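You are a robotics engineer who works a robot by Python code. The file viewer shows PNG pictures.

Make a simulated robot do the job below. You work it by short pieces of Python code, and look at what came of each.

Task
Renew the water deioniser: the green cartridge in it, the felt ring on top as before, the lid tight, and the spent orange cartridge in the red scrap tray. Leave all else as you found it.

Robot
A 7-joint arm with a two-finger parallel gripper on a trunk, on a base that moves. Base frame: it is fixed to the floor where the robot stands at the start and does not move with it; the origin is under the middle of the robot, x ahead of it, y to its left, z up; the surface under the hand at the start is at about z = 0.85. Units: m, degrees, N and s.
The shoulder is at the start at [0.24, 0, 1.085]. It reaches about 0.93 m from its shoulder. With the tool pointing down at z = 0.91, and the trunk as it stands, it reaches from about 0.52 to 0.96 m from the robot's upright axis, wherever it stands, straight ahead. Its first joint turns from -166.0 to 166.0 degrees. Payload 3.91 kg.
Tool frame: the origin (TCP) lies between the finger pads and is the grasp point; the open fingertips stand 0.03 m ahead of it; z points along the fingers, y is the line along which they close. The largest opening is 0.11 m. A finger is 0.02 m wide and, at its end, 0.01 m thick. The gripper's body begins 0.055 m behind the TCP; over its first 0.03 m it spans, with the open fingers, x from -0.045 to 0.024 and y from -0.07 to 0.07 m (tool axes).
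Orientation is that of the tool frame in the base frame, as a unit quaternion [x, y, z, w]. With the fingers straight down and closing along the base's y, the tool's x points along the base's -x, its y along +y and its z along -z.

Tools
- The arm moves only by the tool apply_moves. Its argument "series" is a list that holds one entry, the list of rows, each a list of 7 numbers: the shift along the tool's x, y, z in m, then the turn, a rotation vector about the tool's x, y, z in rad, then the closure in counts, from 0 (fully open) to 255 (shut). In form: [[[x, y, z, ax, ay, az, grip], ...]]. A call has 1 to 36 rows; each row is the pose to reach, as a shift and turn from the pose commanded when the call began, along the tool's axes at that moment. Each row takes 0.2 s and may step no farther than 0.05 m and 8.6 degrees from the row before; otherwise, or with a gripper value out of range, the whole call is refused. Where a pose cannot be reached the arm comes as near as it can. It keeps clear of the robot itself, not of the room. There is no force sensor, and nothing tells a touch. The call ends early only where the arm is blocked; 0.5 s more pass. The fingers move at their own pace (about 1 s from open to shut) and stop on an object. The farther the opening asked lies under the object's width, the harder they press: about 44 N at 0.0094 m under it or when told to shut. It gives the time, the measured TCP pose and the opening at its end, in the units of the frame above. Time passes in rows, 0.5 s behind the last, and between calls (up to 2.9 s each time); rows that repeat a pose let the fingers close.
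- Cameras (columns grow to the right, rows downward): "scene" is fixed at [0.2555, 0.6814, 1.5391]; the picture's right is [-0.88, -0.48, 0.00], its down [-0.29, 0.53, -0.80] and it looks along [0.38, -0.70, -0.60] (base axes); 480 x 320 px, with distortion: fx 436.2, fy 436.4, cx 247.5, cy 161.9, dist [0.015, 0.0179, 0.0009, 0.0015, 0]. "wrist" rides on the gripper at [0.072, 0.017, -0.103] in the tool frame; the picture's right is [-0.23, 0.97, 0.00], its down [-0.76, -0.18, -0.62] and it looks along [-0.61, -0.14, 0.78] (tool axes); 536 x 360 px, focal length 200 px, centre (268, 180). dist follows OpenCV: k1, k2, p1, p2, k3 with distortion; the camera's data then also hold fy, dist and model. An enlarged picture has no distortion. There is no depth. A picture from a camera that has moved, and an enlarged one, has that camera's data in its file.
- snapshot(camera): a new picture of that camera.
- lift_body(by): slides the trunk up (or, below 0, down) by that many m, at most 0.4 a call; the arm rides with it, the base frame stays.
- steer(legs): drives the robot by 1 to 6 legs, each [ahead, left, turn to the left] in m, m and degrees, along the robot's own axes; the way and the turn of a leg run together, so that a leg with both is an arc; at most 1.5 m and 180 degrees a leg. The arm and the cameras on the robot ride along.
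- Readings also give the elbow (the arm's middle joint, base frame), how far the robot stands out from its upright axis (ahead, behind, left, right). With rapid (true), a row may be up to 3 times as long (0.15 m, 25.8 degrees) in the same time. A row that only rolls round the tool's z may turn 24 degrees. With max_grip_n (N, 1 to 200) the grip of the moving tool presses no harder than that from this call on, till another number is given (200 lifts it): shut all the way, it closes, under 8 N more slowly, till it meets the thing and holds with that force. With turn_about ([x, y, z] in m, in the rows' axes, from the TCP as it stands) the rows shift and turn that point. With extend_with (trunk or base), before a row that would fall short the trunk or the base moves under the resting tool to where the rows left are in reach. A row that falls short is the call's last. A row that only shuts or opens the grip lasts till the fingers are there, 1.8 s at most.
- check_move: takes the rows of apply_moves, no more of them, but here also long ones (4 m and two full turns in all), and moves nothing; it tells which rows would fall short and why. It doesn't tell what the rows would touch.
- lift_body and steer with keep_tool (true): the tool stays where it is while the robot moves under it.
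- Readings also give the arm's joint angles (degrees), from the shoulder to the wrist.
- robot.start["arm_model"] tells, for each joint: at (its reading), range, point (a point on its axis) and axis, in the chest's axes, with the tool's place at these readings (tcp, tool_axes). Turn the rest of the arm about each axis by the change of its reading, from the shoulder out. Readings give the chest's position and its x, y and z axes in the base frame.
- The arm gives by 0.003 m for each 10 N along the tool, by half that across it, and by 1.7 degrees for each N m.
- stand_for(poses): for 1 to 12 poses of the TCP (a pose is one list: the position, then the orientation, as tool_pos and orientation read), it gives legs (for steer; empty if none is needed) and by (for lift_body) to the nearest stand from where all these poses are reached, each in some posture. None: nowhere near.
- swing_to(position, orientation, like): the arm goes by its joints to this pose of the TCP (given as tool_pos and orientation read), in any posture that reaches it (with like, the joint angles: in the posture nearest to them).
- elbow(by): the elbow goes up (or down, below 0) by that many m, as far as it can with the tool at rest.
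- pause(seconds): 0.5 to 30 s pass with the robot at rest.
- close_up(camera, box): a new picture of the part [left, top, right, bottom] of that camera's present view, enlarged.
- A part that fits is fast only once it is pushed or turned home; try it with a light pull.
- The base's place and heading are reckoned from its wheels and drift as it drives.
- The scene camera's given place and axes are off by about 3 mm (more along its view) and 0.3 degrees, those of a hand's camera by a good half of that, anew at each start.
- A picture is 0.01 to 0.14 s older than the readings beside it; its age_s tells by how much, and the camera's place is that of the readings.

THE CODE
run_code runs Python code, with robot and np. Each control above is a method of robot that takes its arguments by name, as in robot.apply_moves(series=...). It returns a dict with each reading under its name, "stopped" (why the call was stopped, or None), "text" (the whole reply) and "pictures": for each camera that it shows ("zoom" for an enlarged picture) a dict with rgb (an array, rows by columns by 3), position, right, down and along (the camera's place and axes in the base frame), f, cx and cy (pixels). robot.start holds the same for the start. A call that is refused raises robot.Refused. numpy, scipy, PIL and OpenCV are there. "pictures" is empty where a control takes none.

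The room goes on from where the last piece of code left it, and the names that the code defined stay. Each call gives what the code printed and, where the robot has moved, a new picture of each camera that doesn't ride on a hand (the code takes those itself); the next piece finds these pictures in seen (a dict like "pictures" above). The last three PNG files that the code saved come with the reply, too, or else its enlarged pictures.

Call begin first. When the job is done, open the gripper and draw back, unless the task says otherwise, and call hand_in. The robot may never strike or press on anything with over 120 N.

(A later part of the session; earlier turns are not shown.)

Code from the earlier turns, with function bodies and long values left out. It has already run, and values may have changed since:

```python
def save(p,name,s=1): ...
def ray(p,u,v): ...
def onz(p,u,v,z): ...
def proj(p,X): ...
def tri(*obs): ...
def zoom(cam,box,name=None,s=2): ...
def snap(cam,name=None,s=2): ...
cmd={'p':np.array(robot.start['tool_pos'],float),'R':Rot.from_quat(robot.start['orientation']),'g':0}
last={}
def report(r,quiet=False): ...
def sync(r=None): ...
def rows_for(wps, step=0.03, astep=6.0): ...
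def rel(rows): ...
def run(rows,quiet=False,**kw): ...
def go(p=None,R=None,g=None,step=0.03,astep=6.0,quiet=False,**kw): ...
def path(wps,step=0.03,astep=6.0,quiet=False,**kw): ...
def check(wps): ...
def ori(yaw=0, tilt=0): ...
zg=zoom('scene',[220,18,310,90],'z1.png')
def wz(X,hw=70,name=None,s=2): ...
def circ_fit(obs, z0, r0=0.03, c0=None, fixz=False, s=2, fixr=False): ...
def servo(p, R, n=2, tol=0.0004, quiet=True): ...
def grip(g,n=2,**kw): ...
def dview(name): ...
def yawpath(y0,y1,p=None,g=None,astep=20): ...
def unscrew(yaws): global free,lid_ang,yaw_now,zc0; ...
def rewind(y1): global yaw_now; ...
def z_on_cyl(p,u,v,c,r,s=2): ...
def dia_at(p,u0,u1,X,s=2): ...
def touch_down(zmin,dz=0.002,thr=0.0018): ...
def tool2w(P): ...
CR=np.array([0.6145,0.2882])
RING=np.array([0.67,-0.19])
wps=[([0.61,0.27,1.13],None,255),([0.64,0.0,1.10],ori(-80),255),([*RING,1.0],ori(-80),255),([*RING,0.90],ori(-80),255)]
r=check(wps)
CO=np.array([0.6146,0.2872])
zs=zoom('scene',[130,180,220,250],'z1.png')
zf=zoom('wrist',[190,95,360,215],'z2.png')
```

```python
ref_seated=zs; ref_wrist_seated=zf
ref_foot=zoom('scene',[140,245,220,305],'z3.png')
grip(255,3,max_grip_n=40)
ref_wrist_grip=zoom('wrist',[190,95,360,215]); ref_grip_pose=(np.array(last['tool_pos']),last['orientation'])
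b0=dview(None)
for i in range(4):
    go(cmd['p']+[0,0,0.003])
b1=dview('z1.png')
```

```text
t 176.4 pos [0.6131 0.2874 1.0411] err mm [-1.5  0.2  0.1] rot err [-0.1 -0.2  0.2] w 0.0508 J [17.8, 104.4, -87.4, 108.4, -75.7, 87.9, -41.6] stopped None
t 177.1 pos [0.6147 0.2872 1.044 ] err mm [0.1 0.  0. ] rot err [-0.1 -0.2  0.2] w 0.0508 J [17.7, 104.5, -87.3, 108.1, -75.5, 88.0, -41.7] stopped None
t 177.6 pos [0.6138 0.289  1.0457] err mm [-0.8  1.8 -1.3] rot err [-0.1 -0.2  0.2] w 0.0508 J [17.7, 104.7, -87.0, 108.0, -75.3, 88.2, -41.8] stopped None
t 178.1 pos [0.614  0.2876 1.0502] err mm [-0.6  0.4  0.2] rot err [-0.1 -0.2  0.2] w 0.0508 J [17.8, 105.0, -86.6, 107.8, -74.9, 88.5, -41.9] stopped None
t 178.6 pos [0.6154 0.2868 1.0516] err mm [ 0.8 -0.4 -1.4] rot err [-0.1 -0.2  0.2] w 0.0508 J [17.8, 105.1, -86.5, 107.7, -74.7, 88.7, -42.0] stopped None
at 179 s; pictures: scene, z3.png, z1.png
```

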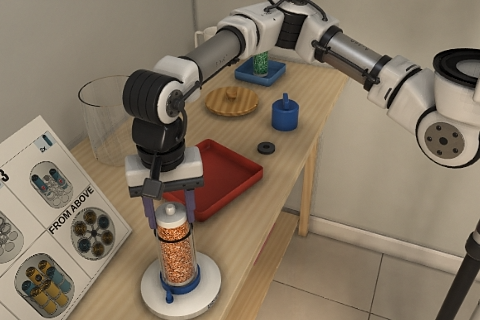

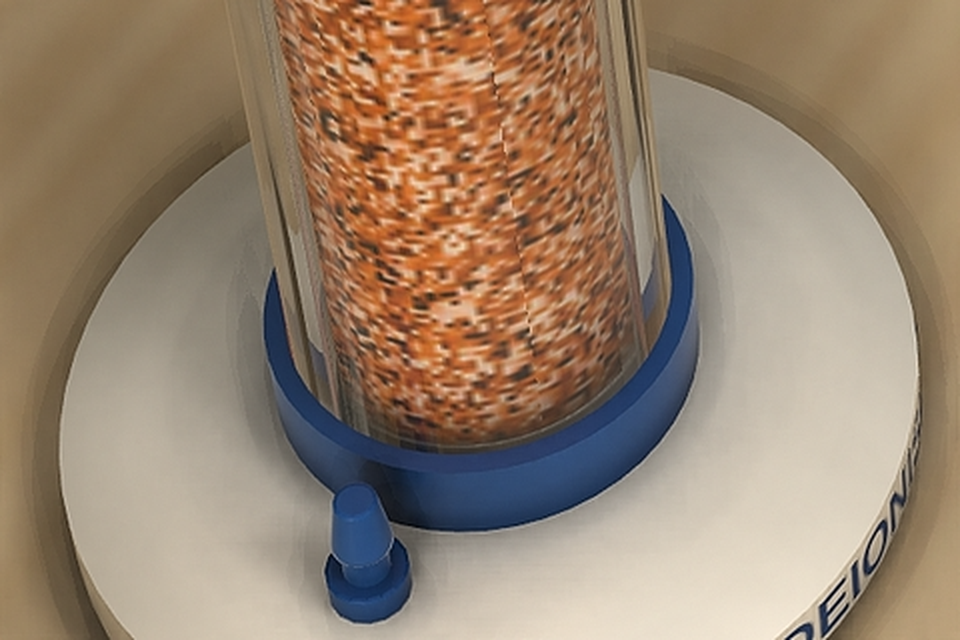

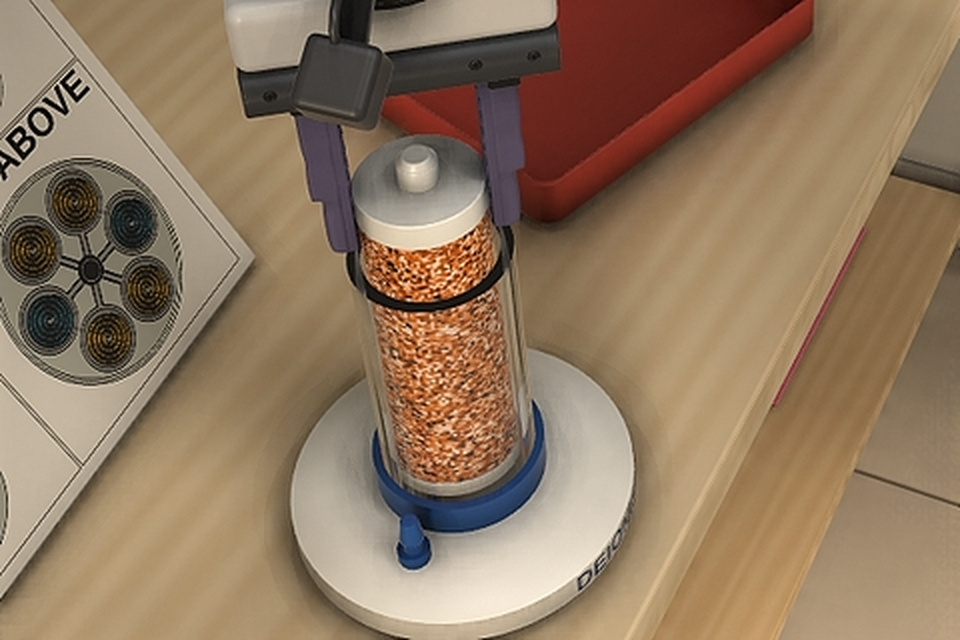

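```python
r=check([([*CO,1.22],None,255)])
go([*CO,1.10],step=0.008)
zoom('scene',[140,235,220,300],'z3.png')
go([*CO,1.22],step=0.01)
zoom('scene',[110,130,240,250],'z1.png');
```

```text
every row is in reach
t 180.3 pos [0.6149 0.2883 1.0995] err mm [ 0.3  1.1 -0.5] rot err [-0.2 -0.1  0.1] w 0.0508 J [17.5, 108.3, -82.3, 104.9, -70.4, 92.6, -43.2] stopped None
t 183.0 pos [0.6137 0.2878 1.2204] err mm [-0.9  0.6  0.4] rot err [-0.  -0.1  0.1] w 0.0508 J [16.0, 116.4, -73.3, 94.3, -61.8, 102.8, -46.7] stopped None
at 183 s; pictures: scene, z3.png, z1.png
```

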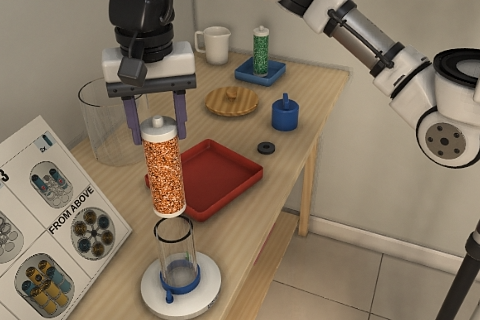

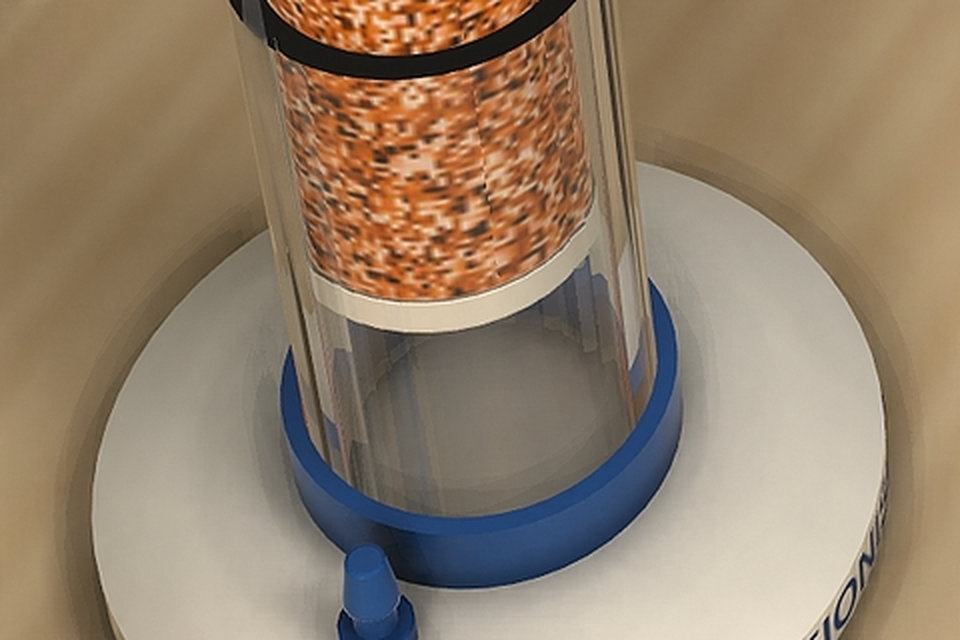

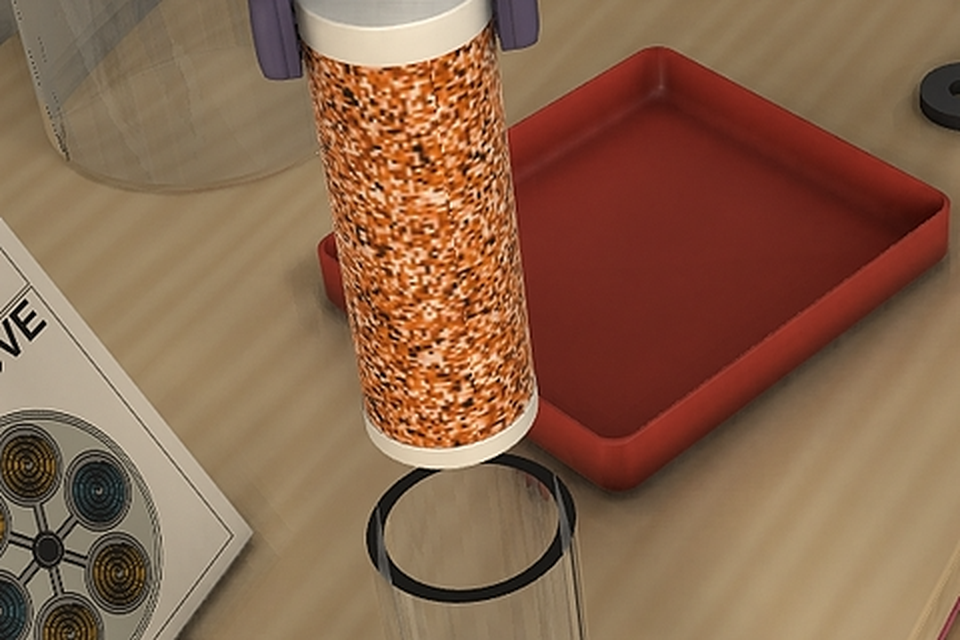

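```python
ref_hang=zoom('scene',[110,130,240,250]); ref_hang_w=zoom('wrist',[190,60,360,215])
TR=np.array([0.733,0.008])
wps=[([0.68,0.10,1.21],ori(-55),255),([*TR,1.16],ori(-60),255),([*TR,1.06],ori(-60),255)]
r=check(wps)
if 'every row' in r['text']:
    path(wps,step=0.02)
    go([*TR,1.04],step=0.005)
    touch_down(1.02,dz=0.002)
    zoom('scene',[135,80,275,225],'z1.png')
```

```text
every row is in reach
t 187.6 pos [0.7347 0.0095 1.0599] err mm [ 1.7  1.5 -0.1] rot err [ 0.  -0.2  0.4] w 0.0508 J [51.4, 100.3, -82.7, 102.7, -78.3, 94.7, -67.9] stopped None
t 188.8 pos [0.734  0.0083 1.0401] err mm [1.  0.3 0.1] rot err [ 0.  -0.2  0.4] w 0.0508 J [51.5, 98.9, -84.5, 103.5, -80.1, 93.1, -67.7] stopped None
cmd z 1.0380 meas [0.7342, 0.0081, 1.0385] e 0.5
cmd z 1.0360 meas [0.7342, 0.009, 1.0364] e 0.4
cmd z 1.0340 meas [0.734, 0.008, 1.0338] e -0.2
cmd z 1.0320 meas [0.7334, 0.0085, 1.0318] e -0.2
cmd z 1.0300 meas [0.7346, 0.0084, 1.0334] e 3.4
at 191 s; pictures: scene, z1.png
```

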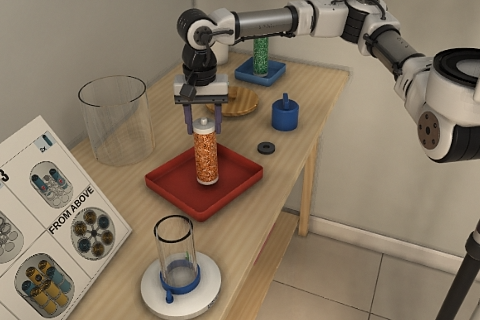

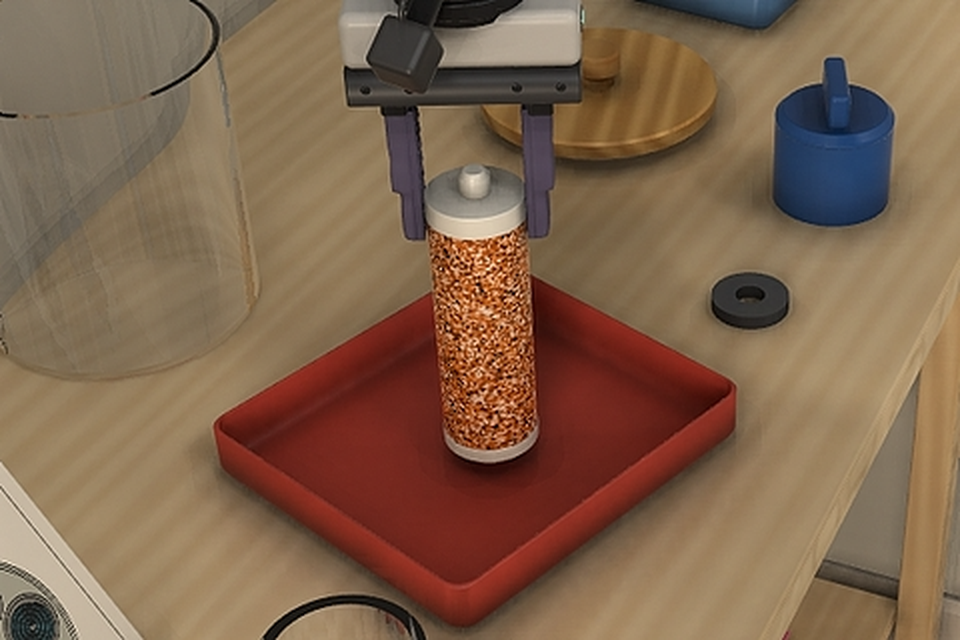

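```python
go(cmd['p']-[0,0,0.002])
if last['tool_pos'][2]>1.0305:
    go([*TR,1.031],quiet=True); grip(70,4)
    go([*TR,1.07],step=0.01); go([*TR,1.16])
zoom('scene',[135,100,275,225],'z1.png');
```

```text
t 191.7 pos [0.7344 0.0082 1.0281] err mm [1.4 0.2 0.1] rot err [ 0.  -0.2  0.4] w 0.0508 J [51.5, 98.1, -85.5, 103.9, -81.1, 92.3, -67.5] stopped None
at 192 s; pictures: scene, z1.png
```

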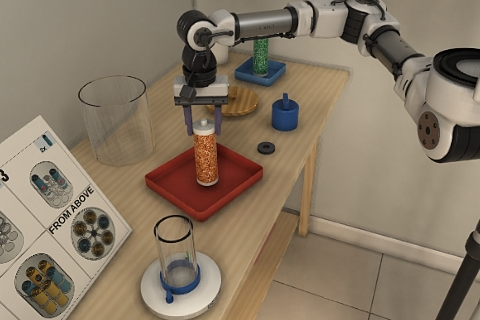

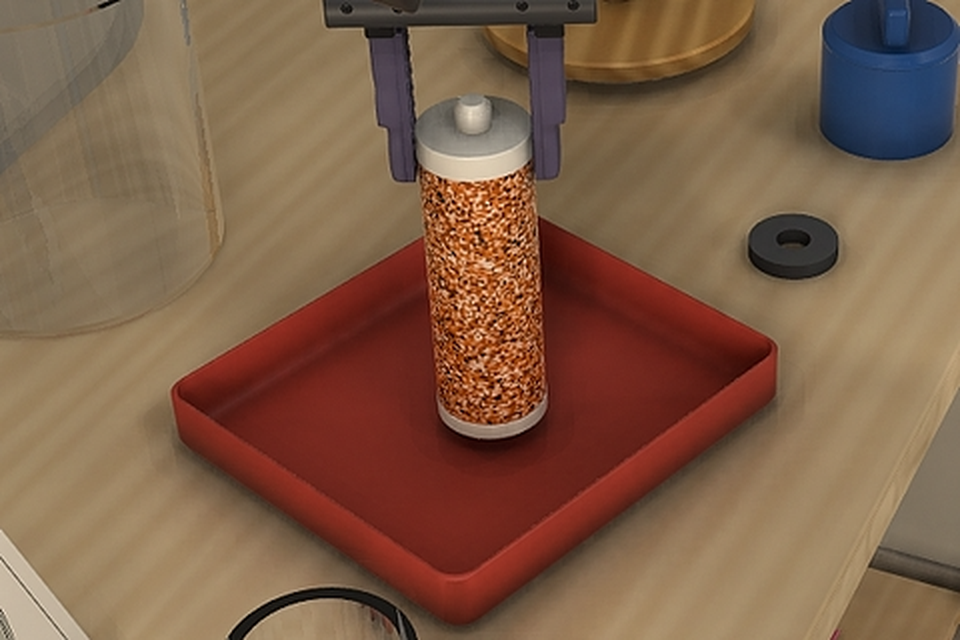

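```python
def touch_down(zmin,dz=0.0015,thr=0.002):
    n=0
    while cmd['p'][2]-dz>=zmin-1e-6:
        r=go(cmd['p']-[0,0,dz],quiet=True)
        e=last['tool_pos'][2]-cmd['p'][2]
        print('cmd z %.4f meas %s e %.1f'%(cmd['p'][2],last['tool_pos'],e*1000), last['joint angles'])
        n=n+1 if e>thr else 0
        if r['stopped'] or n>=2: return True
    return False
print(touch_down(1.015))
zoom('scene',[165,110,255,200],'z1.png');
```

```text
cmd z 1.0265 meas [0.7343, 0.0084, 1.0264] e -0.1 [51.6, 97.9, -85.7, 104.0, -81.3, 92.1, -67.5]
cmd z 1.0250 meas [0.7347, 0.0097, 1.0263] e 1.3 [51.4, 97.9, -85.9, 103.9, -81.4, 92.0, -67.5]
cmd z 1.0235 meas [0.7343, 0.0093, 1.0247] e 1.2 [51.4, 97.8, -86.0, 103.9, -81.5, 91.9, -67.5]
cmd z 1.0220 meas [0.7346, 0.0095, 1.0226] e 0.6 [51.4, 97.6, -86.2, 104.0, -81.7, 91.8, -67.5]
cmd z 1.0205 meas [0.7351, 0.0098, 1.0208] e 0.3 [51.5, 97.6, -86.3, 103.9, -81.8, 91.7, -67.6]
cmd z 1.0190 meas [0.7351, 0.0098, 1.0208] e 1.8 [51.4, 97.5, -86.3, 103.8, -81.8, 91.7, -67.6]
cmd z 1.0175 meas [0.7351, 0.0099, 1.0207] e 3.2 [51.4, 97.6, -86.3, 103.8, -81.8, 91.7, -67.6]
cmd z 1.0160 meas [0.735, 0.01, 1.0207] e 4.7 [51.4, 97.6, -86.4, 103.8, -81.9, 91.7, -67.6]
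True
at 195 s; pictures: scene, z1.png
```

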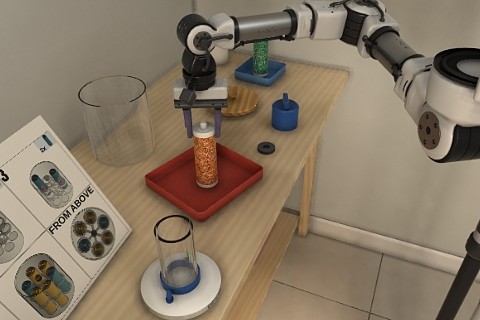

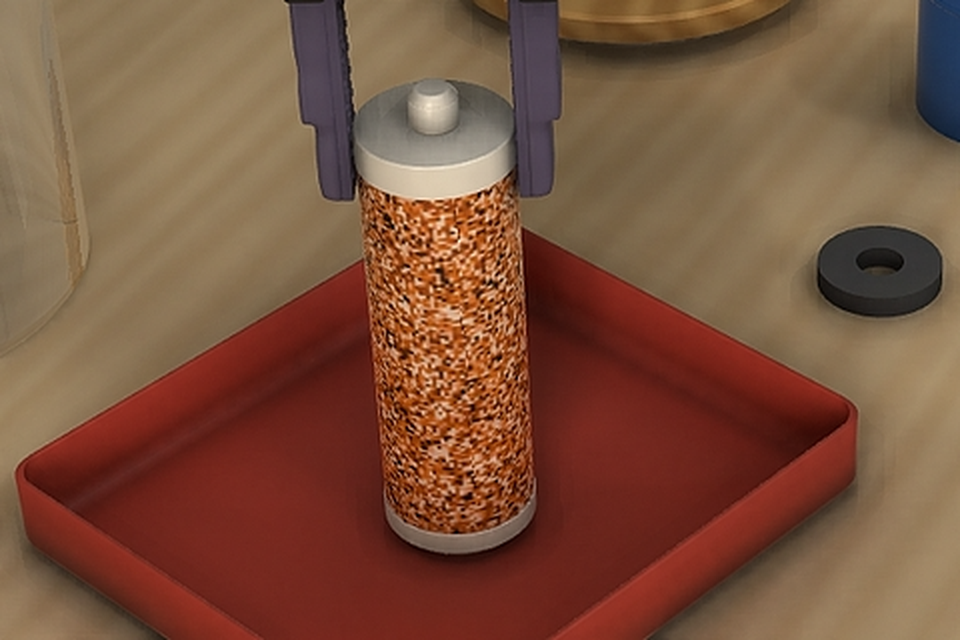

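```python
go([*TR,1.020],quiet=True); grip(70,4)
go([*TR,1.06],step=0.01); go([0.68,-0.02,1.20])
zoom('scene',[135,100,275,225],'z1.png')
q=list(ori(-48).as_quat())
GR=np.array([0.885,-0.571])
r=robot.stand_for(poses=[[0.614,0.288,1.03,*q],[0.614,0.288,1.22,*q],[*GR,1.02,*q],[*GR,1.15,*q]]); print(r['text'])
r=robot.stand_for(poses=[[*GR,1.02,*q],[*GR,1.15,*q]]); print(r['text'])
print(last['text'])
```

```text
t 197.6 pos [0.7344 0.0088 1.0204] err mm [1.4 0.8 0.4] rot err [0.  0.  0.4] w 0.0798 J [51.5, 97.6, -86.3, 104.1, -81.8, 91.7, -67.4] stopped None
t 198.9 pos [0.7357 0.0097 1.0613] err mm [2.7 1.7 1.3] rot err [0.  0.  0.4] w 0.0798 J [51.3, 100.5, -82.8, 102.6, -78.2, 94.6, -68.0] stopped None
t 200.6 pos [ 0.6802 -0.0183  1.2009] err mm [0.2 1.7 0.9] rot err [-0.  -0.3  0.4] w 0.0798 J [58.6, 109.9, -67.9, 103.0, -65.0, 105.4, -68.7] stopped None
legs: [[0.3, -0.15, 0.0]]
by: 0.0
legs: [[0.225, -0.225, 0.0]]
by: 0.0
t: 200.6
tool_pos: [0.6802, -0.0183, 1.2009]
orientation: [0.497, 0.868, 0.001, 0.002]
width: 0.0798
joint angles: [58.6, 109.9, -67.9, 103.0, -65.0, 105.4, -68.7]
elbow: [0.4425, -0.2662, 1.2918]
joints allow a turn about the tool's z of: [240.0, -100.0]
trunk travel left (down, up): [-0.675, 0.007]
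robot x, y, heading: [-0.0037, 0.0005, -0.0]
stands out: [0.74, 0.34, 0.34, 0.34]
chest position: [0.1406, 0.0002, 1.1604]
chest axes: [[1.0, 0.0, 0.0], [0.0, 1.0, -0.0001], [0.0, 0.0001, 1.0]]
at 201 s; pictures: scene, z1.png
```

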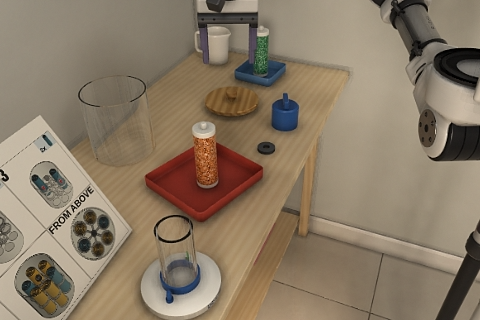

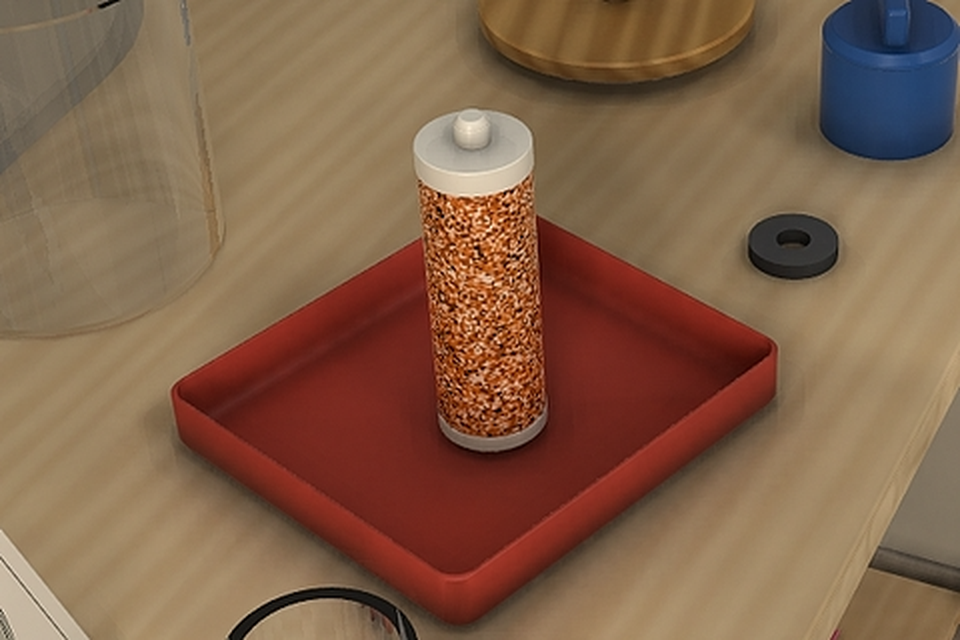

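```python
wps=[([0.55,-0.2,1.20],ori(-100,10),70)]
r=check(wps)
if 'every row' in r['text']:
    path(wps,step=0.04)
    wf=snap('wrist','w.png')
```

```text
every row is in reach
t 202.4 pos [ 0.5508 -0.1981  1.1996] err mm [ 0.8  1.9 -0.4] rot err [-0.  -0.1  0.2] w 0.0798 J [93.3, 110.5, -61.8, 118.3, -65.7, 109.5, -48.5] stopped None
at 202 s; pictures: scene, w.png
```

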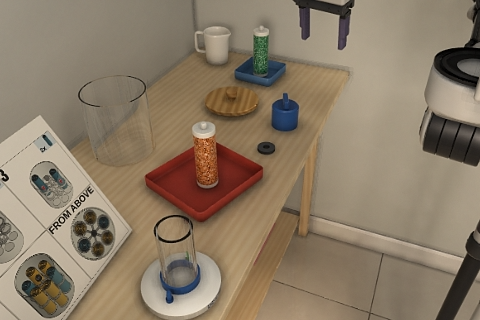

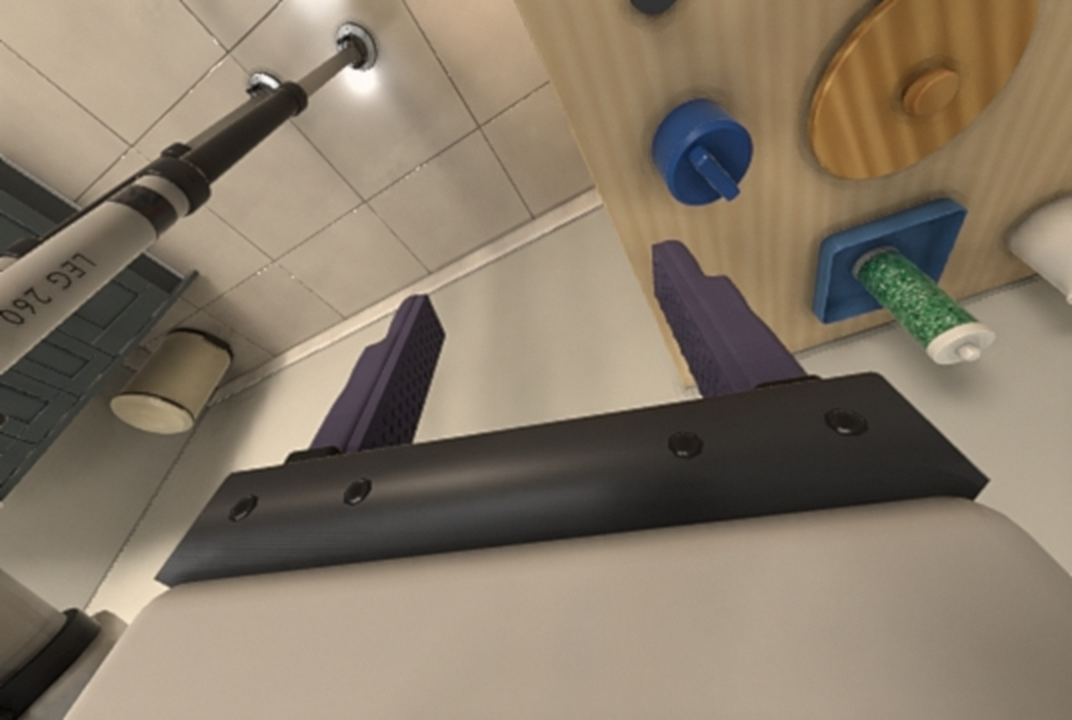

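```python
for u,v in [(597,187),(430,272),(280,355),(356,45)]: print(onz(wf,u/2,v/2,0.0))
print('green',tri((wf,968/2,353/2),(zg,447/2,73/2)))
go([0.60,-0.05,1.20],ori(-60,0),step=0.04)
r=robot.steer(legs=[[0.12,-0.24,0]]); print(r['text']); report(r,True); sync()
```

```text
[ 0.5888 -0.764   0.    ]
[-0.0944 -0.8221 -0.    ]
[-0.9719 -0.9258  0.    ]
[ 0.1273 -0.1625  0.    ]
green (array([ 0.8737, -0.5466,  1.0419]), [0.0006, 0.0006])
t 204.2 pos [ 0.6036 -0.047   1.2005] err mm [3.6 3.  0.5] rot err [-0.3 -0.3  0.2] w 0.0798 J [71.0, 108.4, -61.0, 116.5, -59.9, 105.7, -65.8] stopped None
t: 206.9
tool_pos: [0.724, -0.2819, 1.2003]
orientation: [0.497, 0.868, 0.0, 0.003]
width: 0.0798
joint angles: [71.2, 108.3, -61.0, 116.6, -60.0, 105.6, -65.7]
elbow: [0.5014, -0.5427, 1.2918]
trunk travel left (down, up): [-0.676, 0.007]
robot x, y, heading: [0.1208, -0.2362, -0.1]
stands out: [0.663, 0.34, 0.34, 0.379]
chest position: [0.2615, -0.2368, 1.1614]
chest axes: [[1.0, 0.0059, -0.0001], [-0.0059, 1.0, 0.0003], [0.0001, -0.0003, 1.0]]
at 207 s; pictures: scene
```

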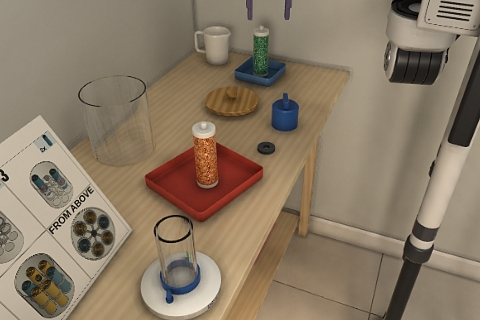

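```python
GR=np.array([0.880,-0.560])
wps=[([*GR,1.16],ori(-48),70),([*GR,1.11],ori(-48),70)]
r=check(wps+[([*GR,1.02],ori(-48),70)])
if 'every row' in r['text']:
    path(wps,step=0.03); print(last['elbow'])
    zg1=wz([*GR,1.02],60,'z1.png')
    run(yawpath(-48,-228,astep=18)); print(last['elbow'])
    zg2=wz([*GR,1.02],60,'z2.png')
```

```text
every row is in reach
t 209.9 pos [ 0.881  -0.561   1.1081] err mm [ 1.  -1.  -1.9] rot err [ 0.   0.  -0.2] w 0.0798 J [67.9, 101.3, -81.6, 69.8, -82.2, 101.8, -128.0] stopped None
[0.5274, -0.5511, 1.2381]
t 212.1 pos [ 0.8802 -0.5604  1.1086] err mm [ 0.2 -0.4 -1.4] rot err [ 0.1  0.1 -0. ] w 0.0798 J [68.5, 106.8, -89.4, 69.8, -74.1, 96.3, 32.7] stopped None
t 212.7 pos [ 0.8801 -0.5604  1.1089] err mm [ 0.1 -0.4 -1.1] rot err [ 0.1 -0.  -0.2] w 0.0798 J [68.6, 107.7, -90.7, 69.8, -72.9, 95.4, 50.5] stopped None
[0.524, -0.5411, 1.27]
at 213 s; pictures: scene, z1.png, z2.png
```

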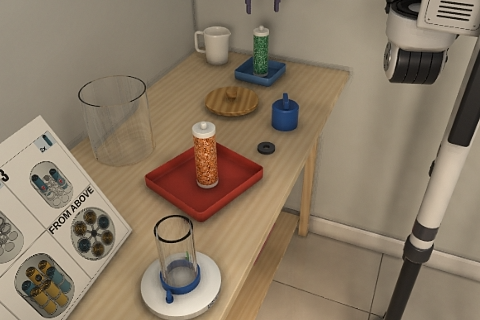

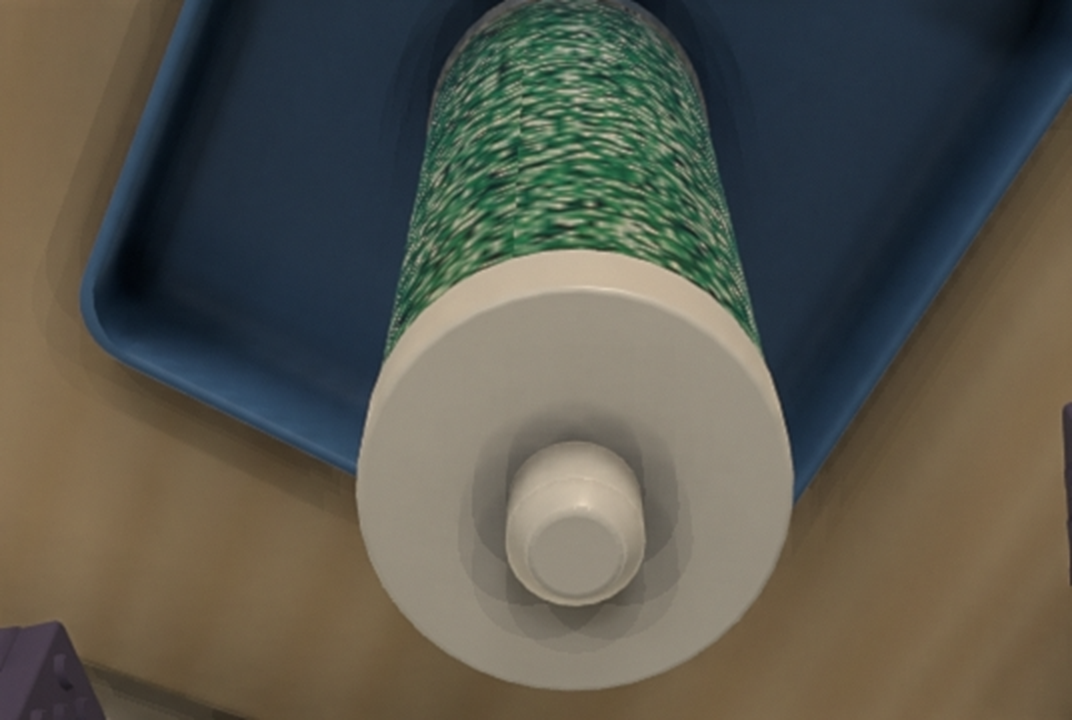

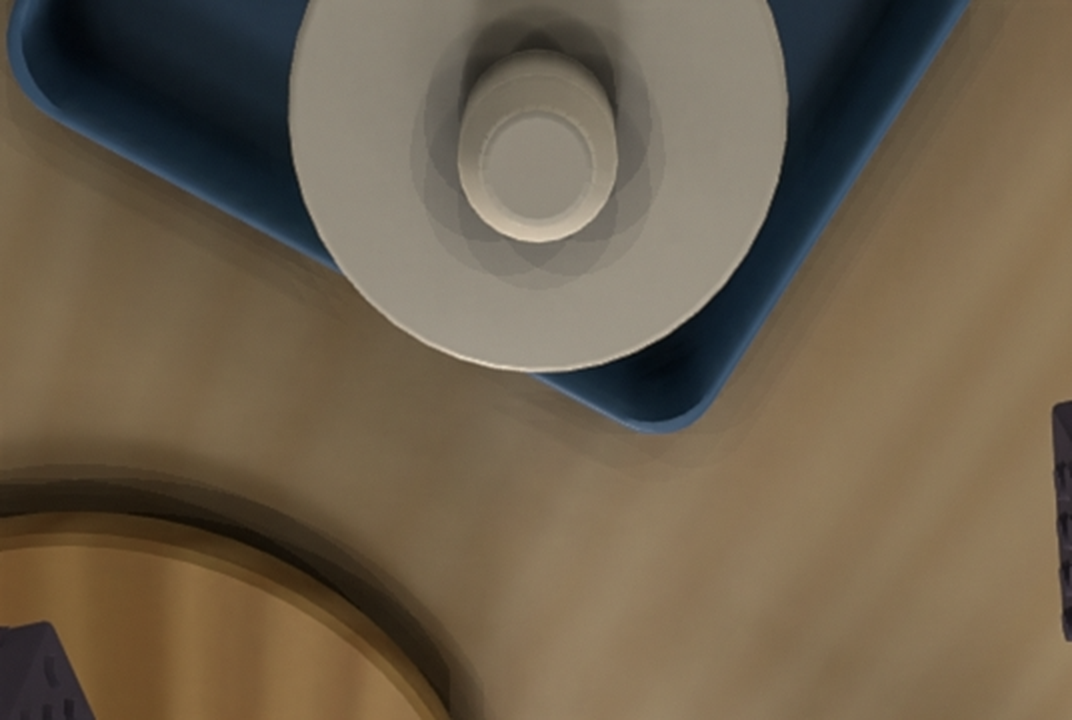

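```python
N,e=tri((zg1,575/2,555/2),(zg2,538/2,164/2)); print('nipple',N,e)
cf=circ_fit([(zg1,[(357,490),(575,288),(793,490),(575,690)]),(zg2,[(289,110),(788,110),(535,373),(375,312)])],1.015); print(cf)
GR=N[:2].copy()
# orange: nipple top 1.0473 (same method), grip TCP 1.041
zg_grip=N[2]-0.0063; print(GR,zg_grip)
run(yawpath(-228,-48,p=[*GR,1.11],astep=18))
go([*GR,zg_grip],g=80,step=0.012)
zf=zoom('wrist',[190,95,360,215],'z2.png'); zoom('scene',[220,10,310,90],'z1.png');
```

```text
nipple [ 0.8924 -0.5781  1.0235] [0.0024, 0.0024]
(array([ 0.8922, -0.5781,  1.0105,  0.0265]), 1.77)
[ 0.8924 -0.5781] 1.017177975921457
Traceback (most recent call last):
  File "code42", line 7, in <module>
    run(yawpath(-228,-48,p=[*GR,1.11],astep=18))
    ~~~^^^^^^^^^^^^^^^^^^^^^^^^^^^^^^^^^^^^^^^^^
  File "code3", line 35, in run
    r=robot.apply_moves(series=[rel(ch)],**kw)
Refused: row 1 steps farther than a row can; nothing moved
at 213 s; pictures: scene
```

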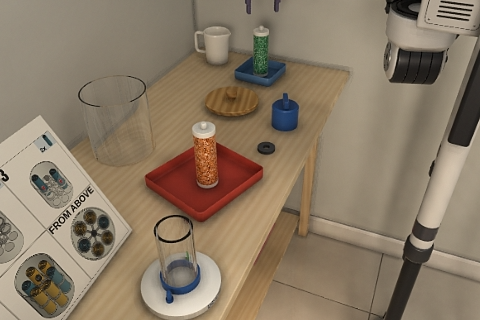

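```python
go([*GR,1.11])
zg3=wz([*GR,1.015],60,'z3.png')
run(yawpath(-228,-48,astep=18))
go([*GR,1.019],g=80,step=0.012)
zf=zoom('wrist',[190,95,360,215],'z2.png'); zoom('scene',[220,10,310,90],'z1.png');
```

```text
t 213.5 pos [ 0.893  -0.5804  1.1068] err mm [ 0.6 -2.3 -3.2] rot err [0.2 0.1 0.2] w 0.0798 J [65.8, 106.9, -91.7, 63.1, -73.9, 96.1, 46.2] stopped None
t 215.6 pos [ 0.8923 -0.5788  1.1101] err mm [-0.1 -0.7  0.1] rot err [-0.2 -0.   0.1] w 0.0798 J [65.9, 102.5, -84.1, 63.6, -81.4, 100.6, -114.6] stopped None
t 216.3 pos [ 0.8922 -0.5788  1.1101] err mm [-0.2 -0.7  0.1] rot err [-0.  -0.1  0.4] w 0.0798 J [65.9, 102.1, -83.4, 63.6, -81.9, 101.0, -132.6] stopped None
t 218.2 pos [ 0.892  -0.5793  1.0185] err mm [-0.4 -1.2 -0.5] rot err [-0.  -0.1 -0.2] w 0.0755 J [67.7, 95.3, -87.8, 68.8, -85.9, 93.9, -130.2] stopped None
at 218 s; pictures: scene, z3.png, z2.png, z1.png
```

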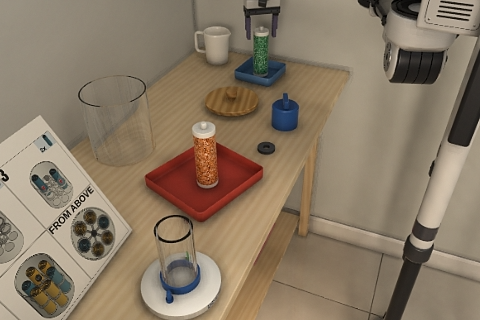

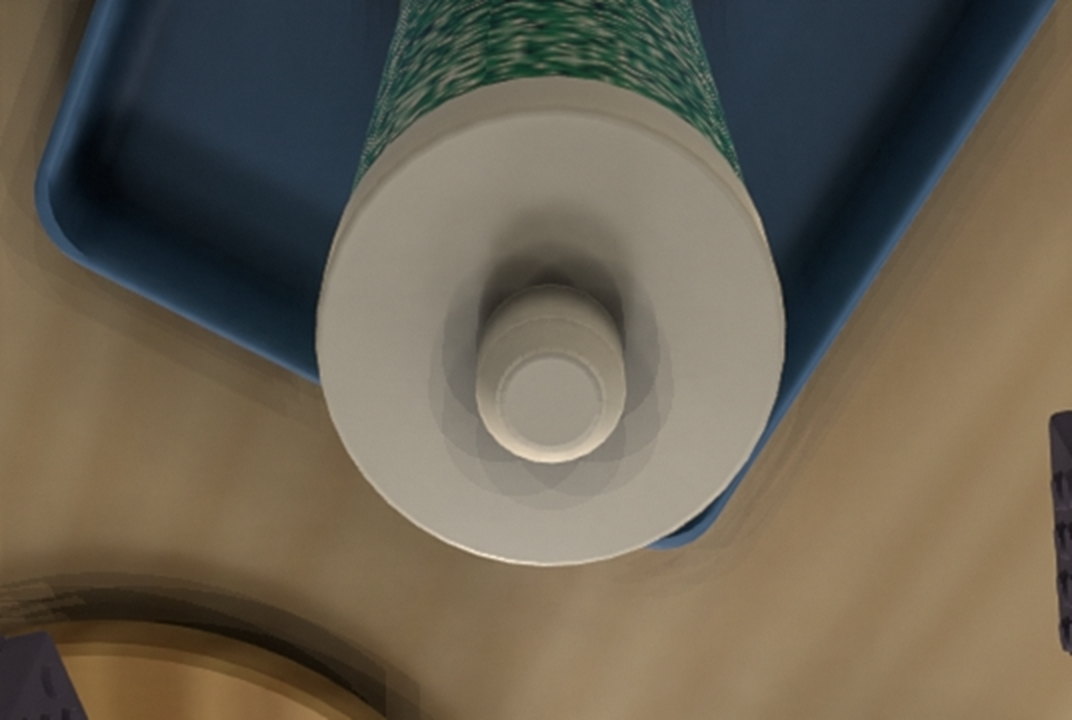

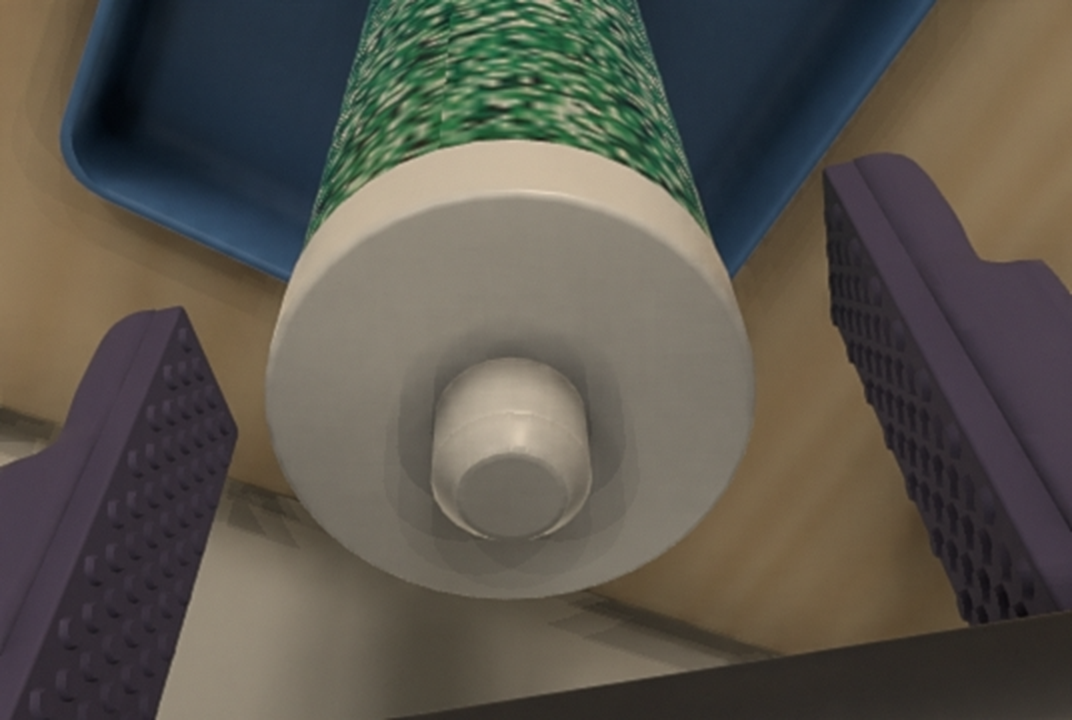

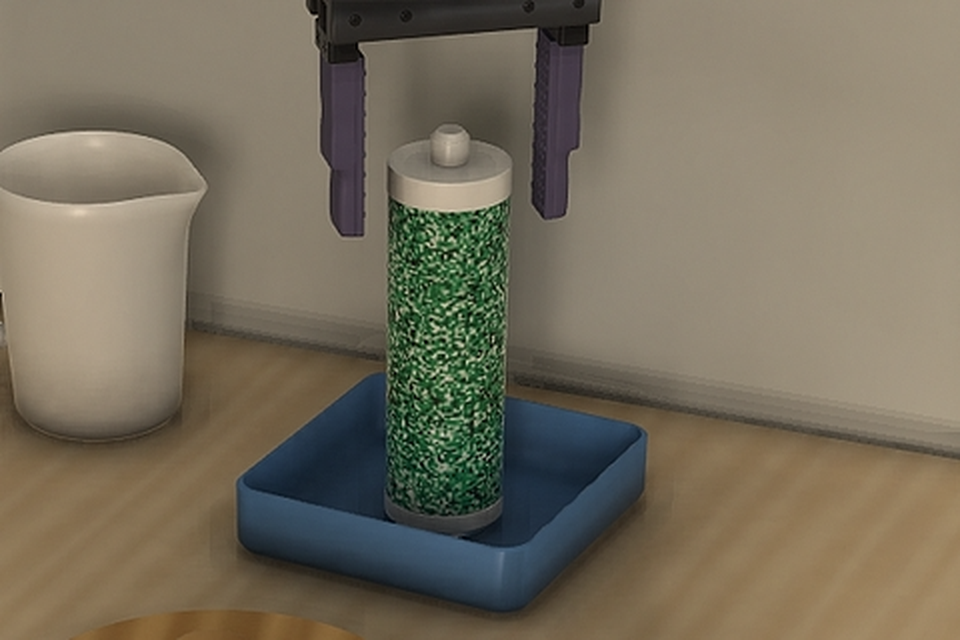

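```python
go(cmd['p']+[0,0,0.0035])
grip(255,3,max_grip_n=40)
zf=zoom('wrist',[190,95,360,215],'z2.png'); save(ref_wrist_grip,'z1.png',2)
green_grip_z=last['tool_pos'][2]
go(cmd['p']+[0,0,0.02],step=0.005)
go(cmd['p']+[0,0,0.08],step=0.015)
zoom('scene',[200,0,320,90],'z3.png');
```

```text
t 218.7 pos [ 0.8924 -0.5791  1.0222] err mm [ 0.  -1.  -0.3] rot err [-0.  -0.1 -0.2] w 0.0755 J [67.8, 95.5, -87.6, 68.8, -85.7, 94.1, -130.3] stopped None
t 220.1 pos [ 0.8925 -0.579   1.0223] err mm [ 0.1 -0.9 -0.2] rot err [-0.  -0.1 -0.2] w 0.0509 J [67.7, 95.6, -87.6, 68.8, -85.7, 94.1, -130.2] stopped None
t 221.2 pos [ 0.8929 -0.5785  1.0409] err mm [ 0.5 -0.4 -1.6] rot err [-0.  -0.1 -0.2] w 0.0509 J [67.4, 97.1, -86.6, 67.9, -84.7, 95.6, -130.6] stopped None
t 222.8 pos [ 0.8931 -0.5776  1.1209] err mm [ 0.7  0.5 -1.6] rot err [-0.  -0.1 -0.2] w 0.0509 J [65.3, 103.2, -83.3, 62.4, -81.2, 101.8, -132.8] stopped None
at 223 s; pictures: scene, z2.png, z1.png, z3.png
```

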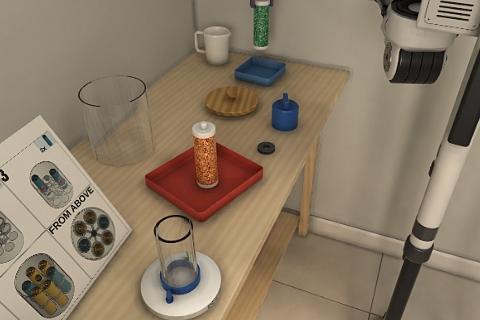

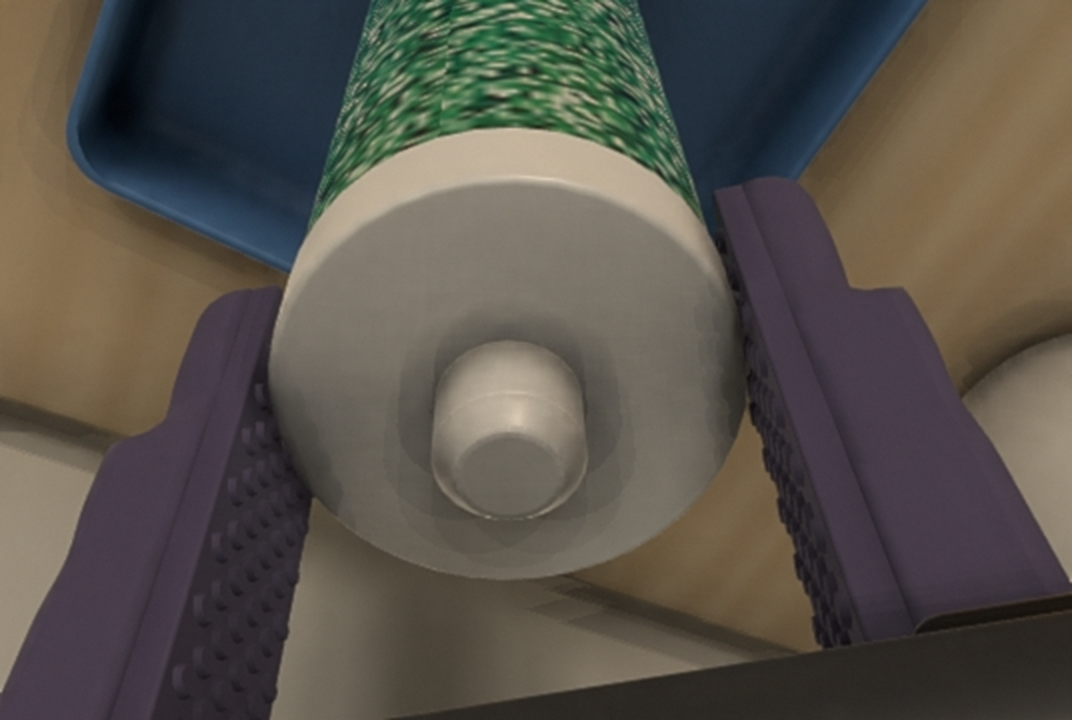

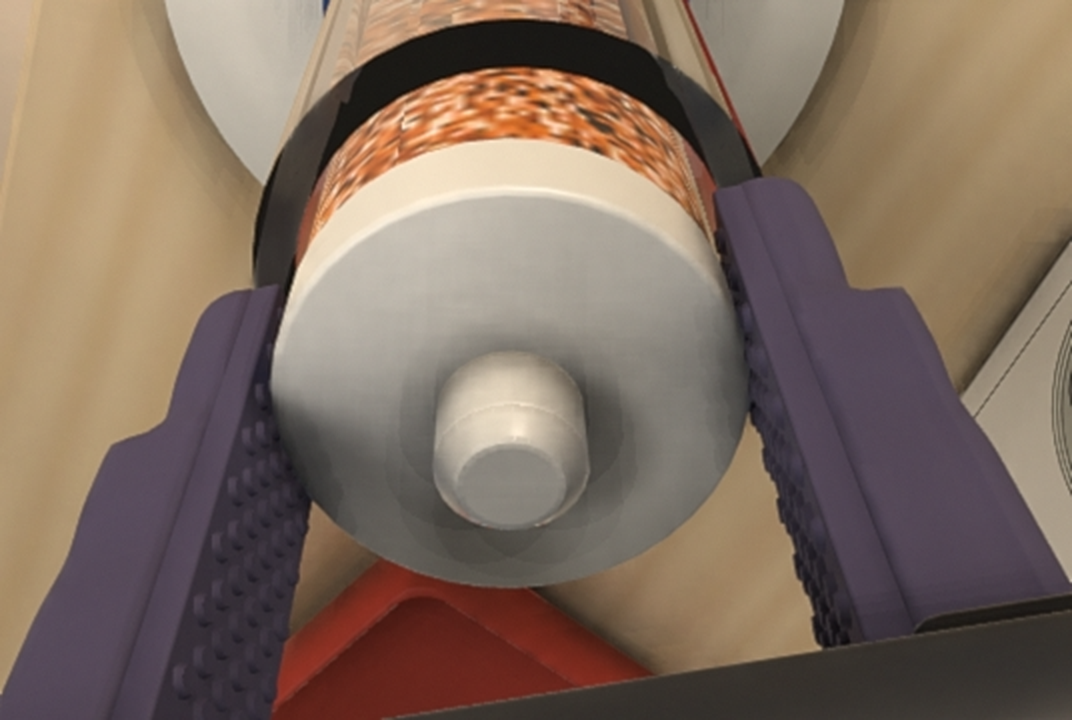

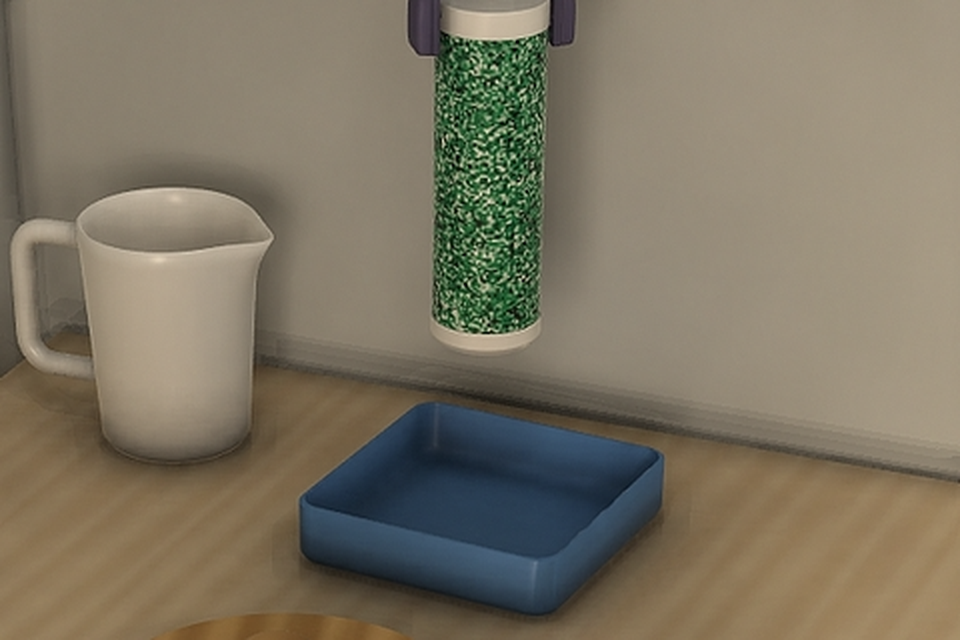

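```python
wps=[([0.85,-0.52,1.18],ori(-48),255),([0.74,-0.30,1.24],ori(-48),255)]
r=check(wps)
if 'every row' in r['text']:
    path(wps,step=0.02)
    r=robot.steer(legs=[[-0.124,0.237,0.1]]); print(r['text']); report(r,True); sync()
```

```text
every row is in reach
t 226.7 pos [ 0.7404 -0.3006  1.2392] err mm [ 0.4 -0.6 -0.8] rot err [-0.1 -0.2 -0.2] w 0.0509 J [73.5, 116.1, -62.4, 108.7, -55.6, 104.6, -85.4] stopped None
t: 229.2
tool_pos: [0.6205, -0.0698, 1.2386]
orientation: [0.408, 0.913, 0.0, 0.001]
width: 0.0509
joint angles: [73.5, 116.0, -62.5, 108.6, -55.6, 104.6, -85.4]
elbow: [0.3623, -0.2989, 1.3338]
trunk travel left (down, up): [-0.676, 0.007]
robot x, y, heading: [0.0032, -0.0066, 0.3]
stands out: [0.677, 0.34, 0.34, 0.37]
chest position: [0.1396, -0.0058, 1.1596]
chest axes: [[1.0, 0.007, -0.0004], [-0.007, 1.0, 0.0006], [0.0004, -0.0006, 1.0]]
at 229 s; pictures: scene
```

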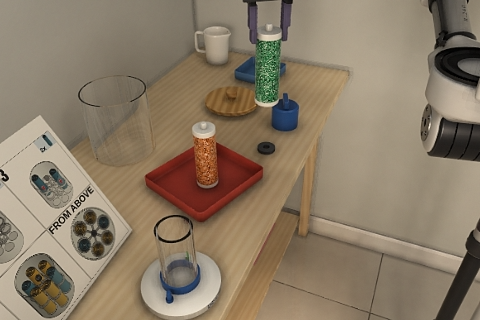

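```python
wps=[([0.61,0.15,1.235],ori(-48),255),([*CO,1.22],ori(-48),255)]
r=check(wps+[([*CO,1.04],ori(-48),255)])
if 'every row' in r['text']:
    path(wps,step=0.02); robot.pause(seconds=0.5)
    h1=zoom('scene',[110,130,240,250],'z1.png'); hw1=zoom('wrist',[190,60,360,215],'z2.png'); save(ref_hang_w,'z3.png',2)
```

```text
every row is in reach
t 233.6 pos [0.6132 0.2869 1.22  ] err mm [-1.4 -0.3  0. ] rot err [-0.  -0.1 -0.2] w 0.0509 J [15.7, 116.0, -73.4, 94.2, -62.3, 103.0, -46.0] stopped None
at 234 s; pictures: scene, z1.png, z2.png, z3.png
```

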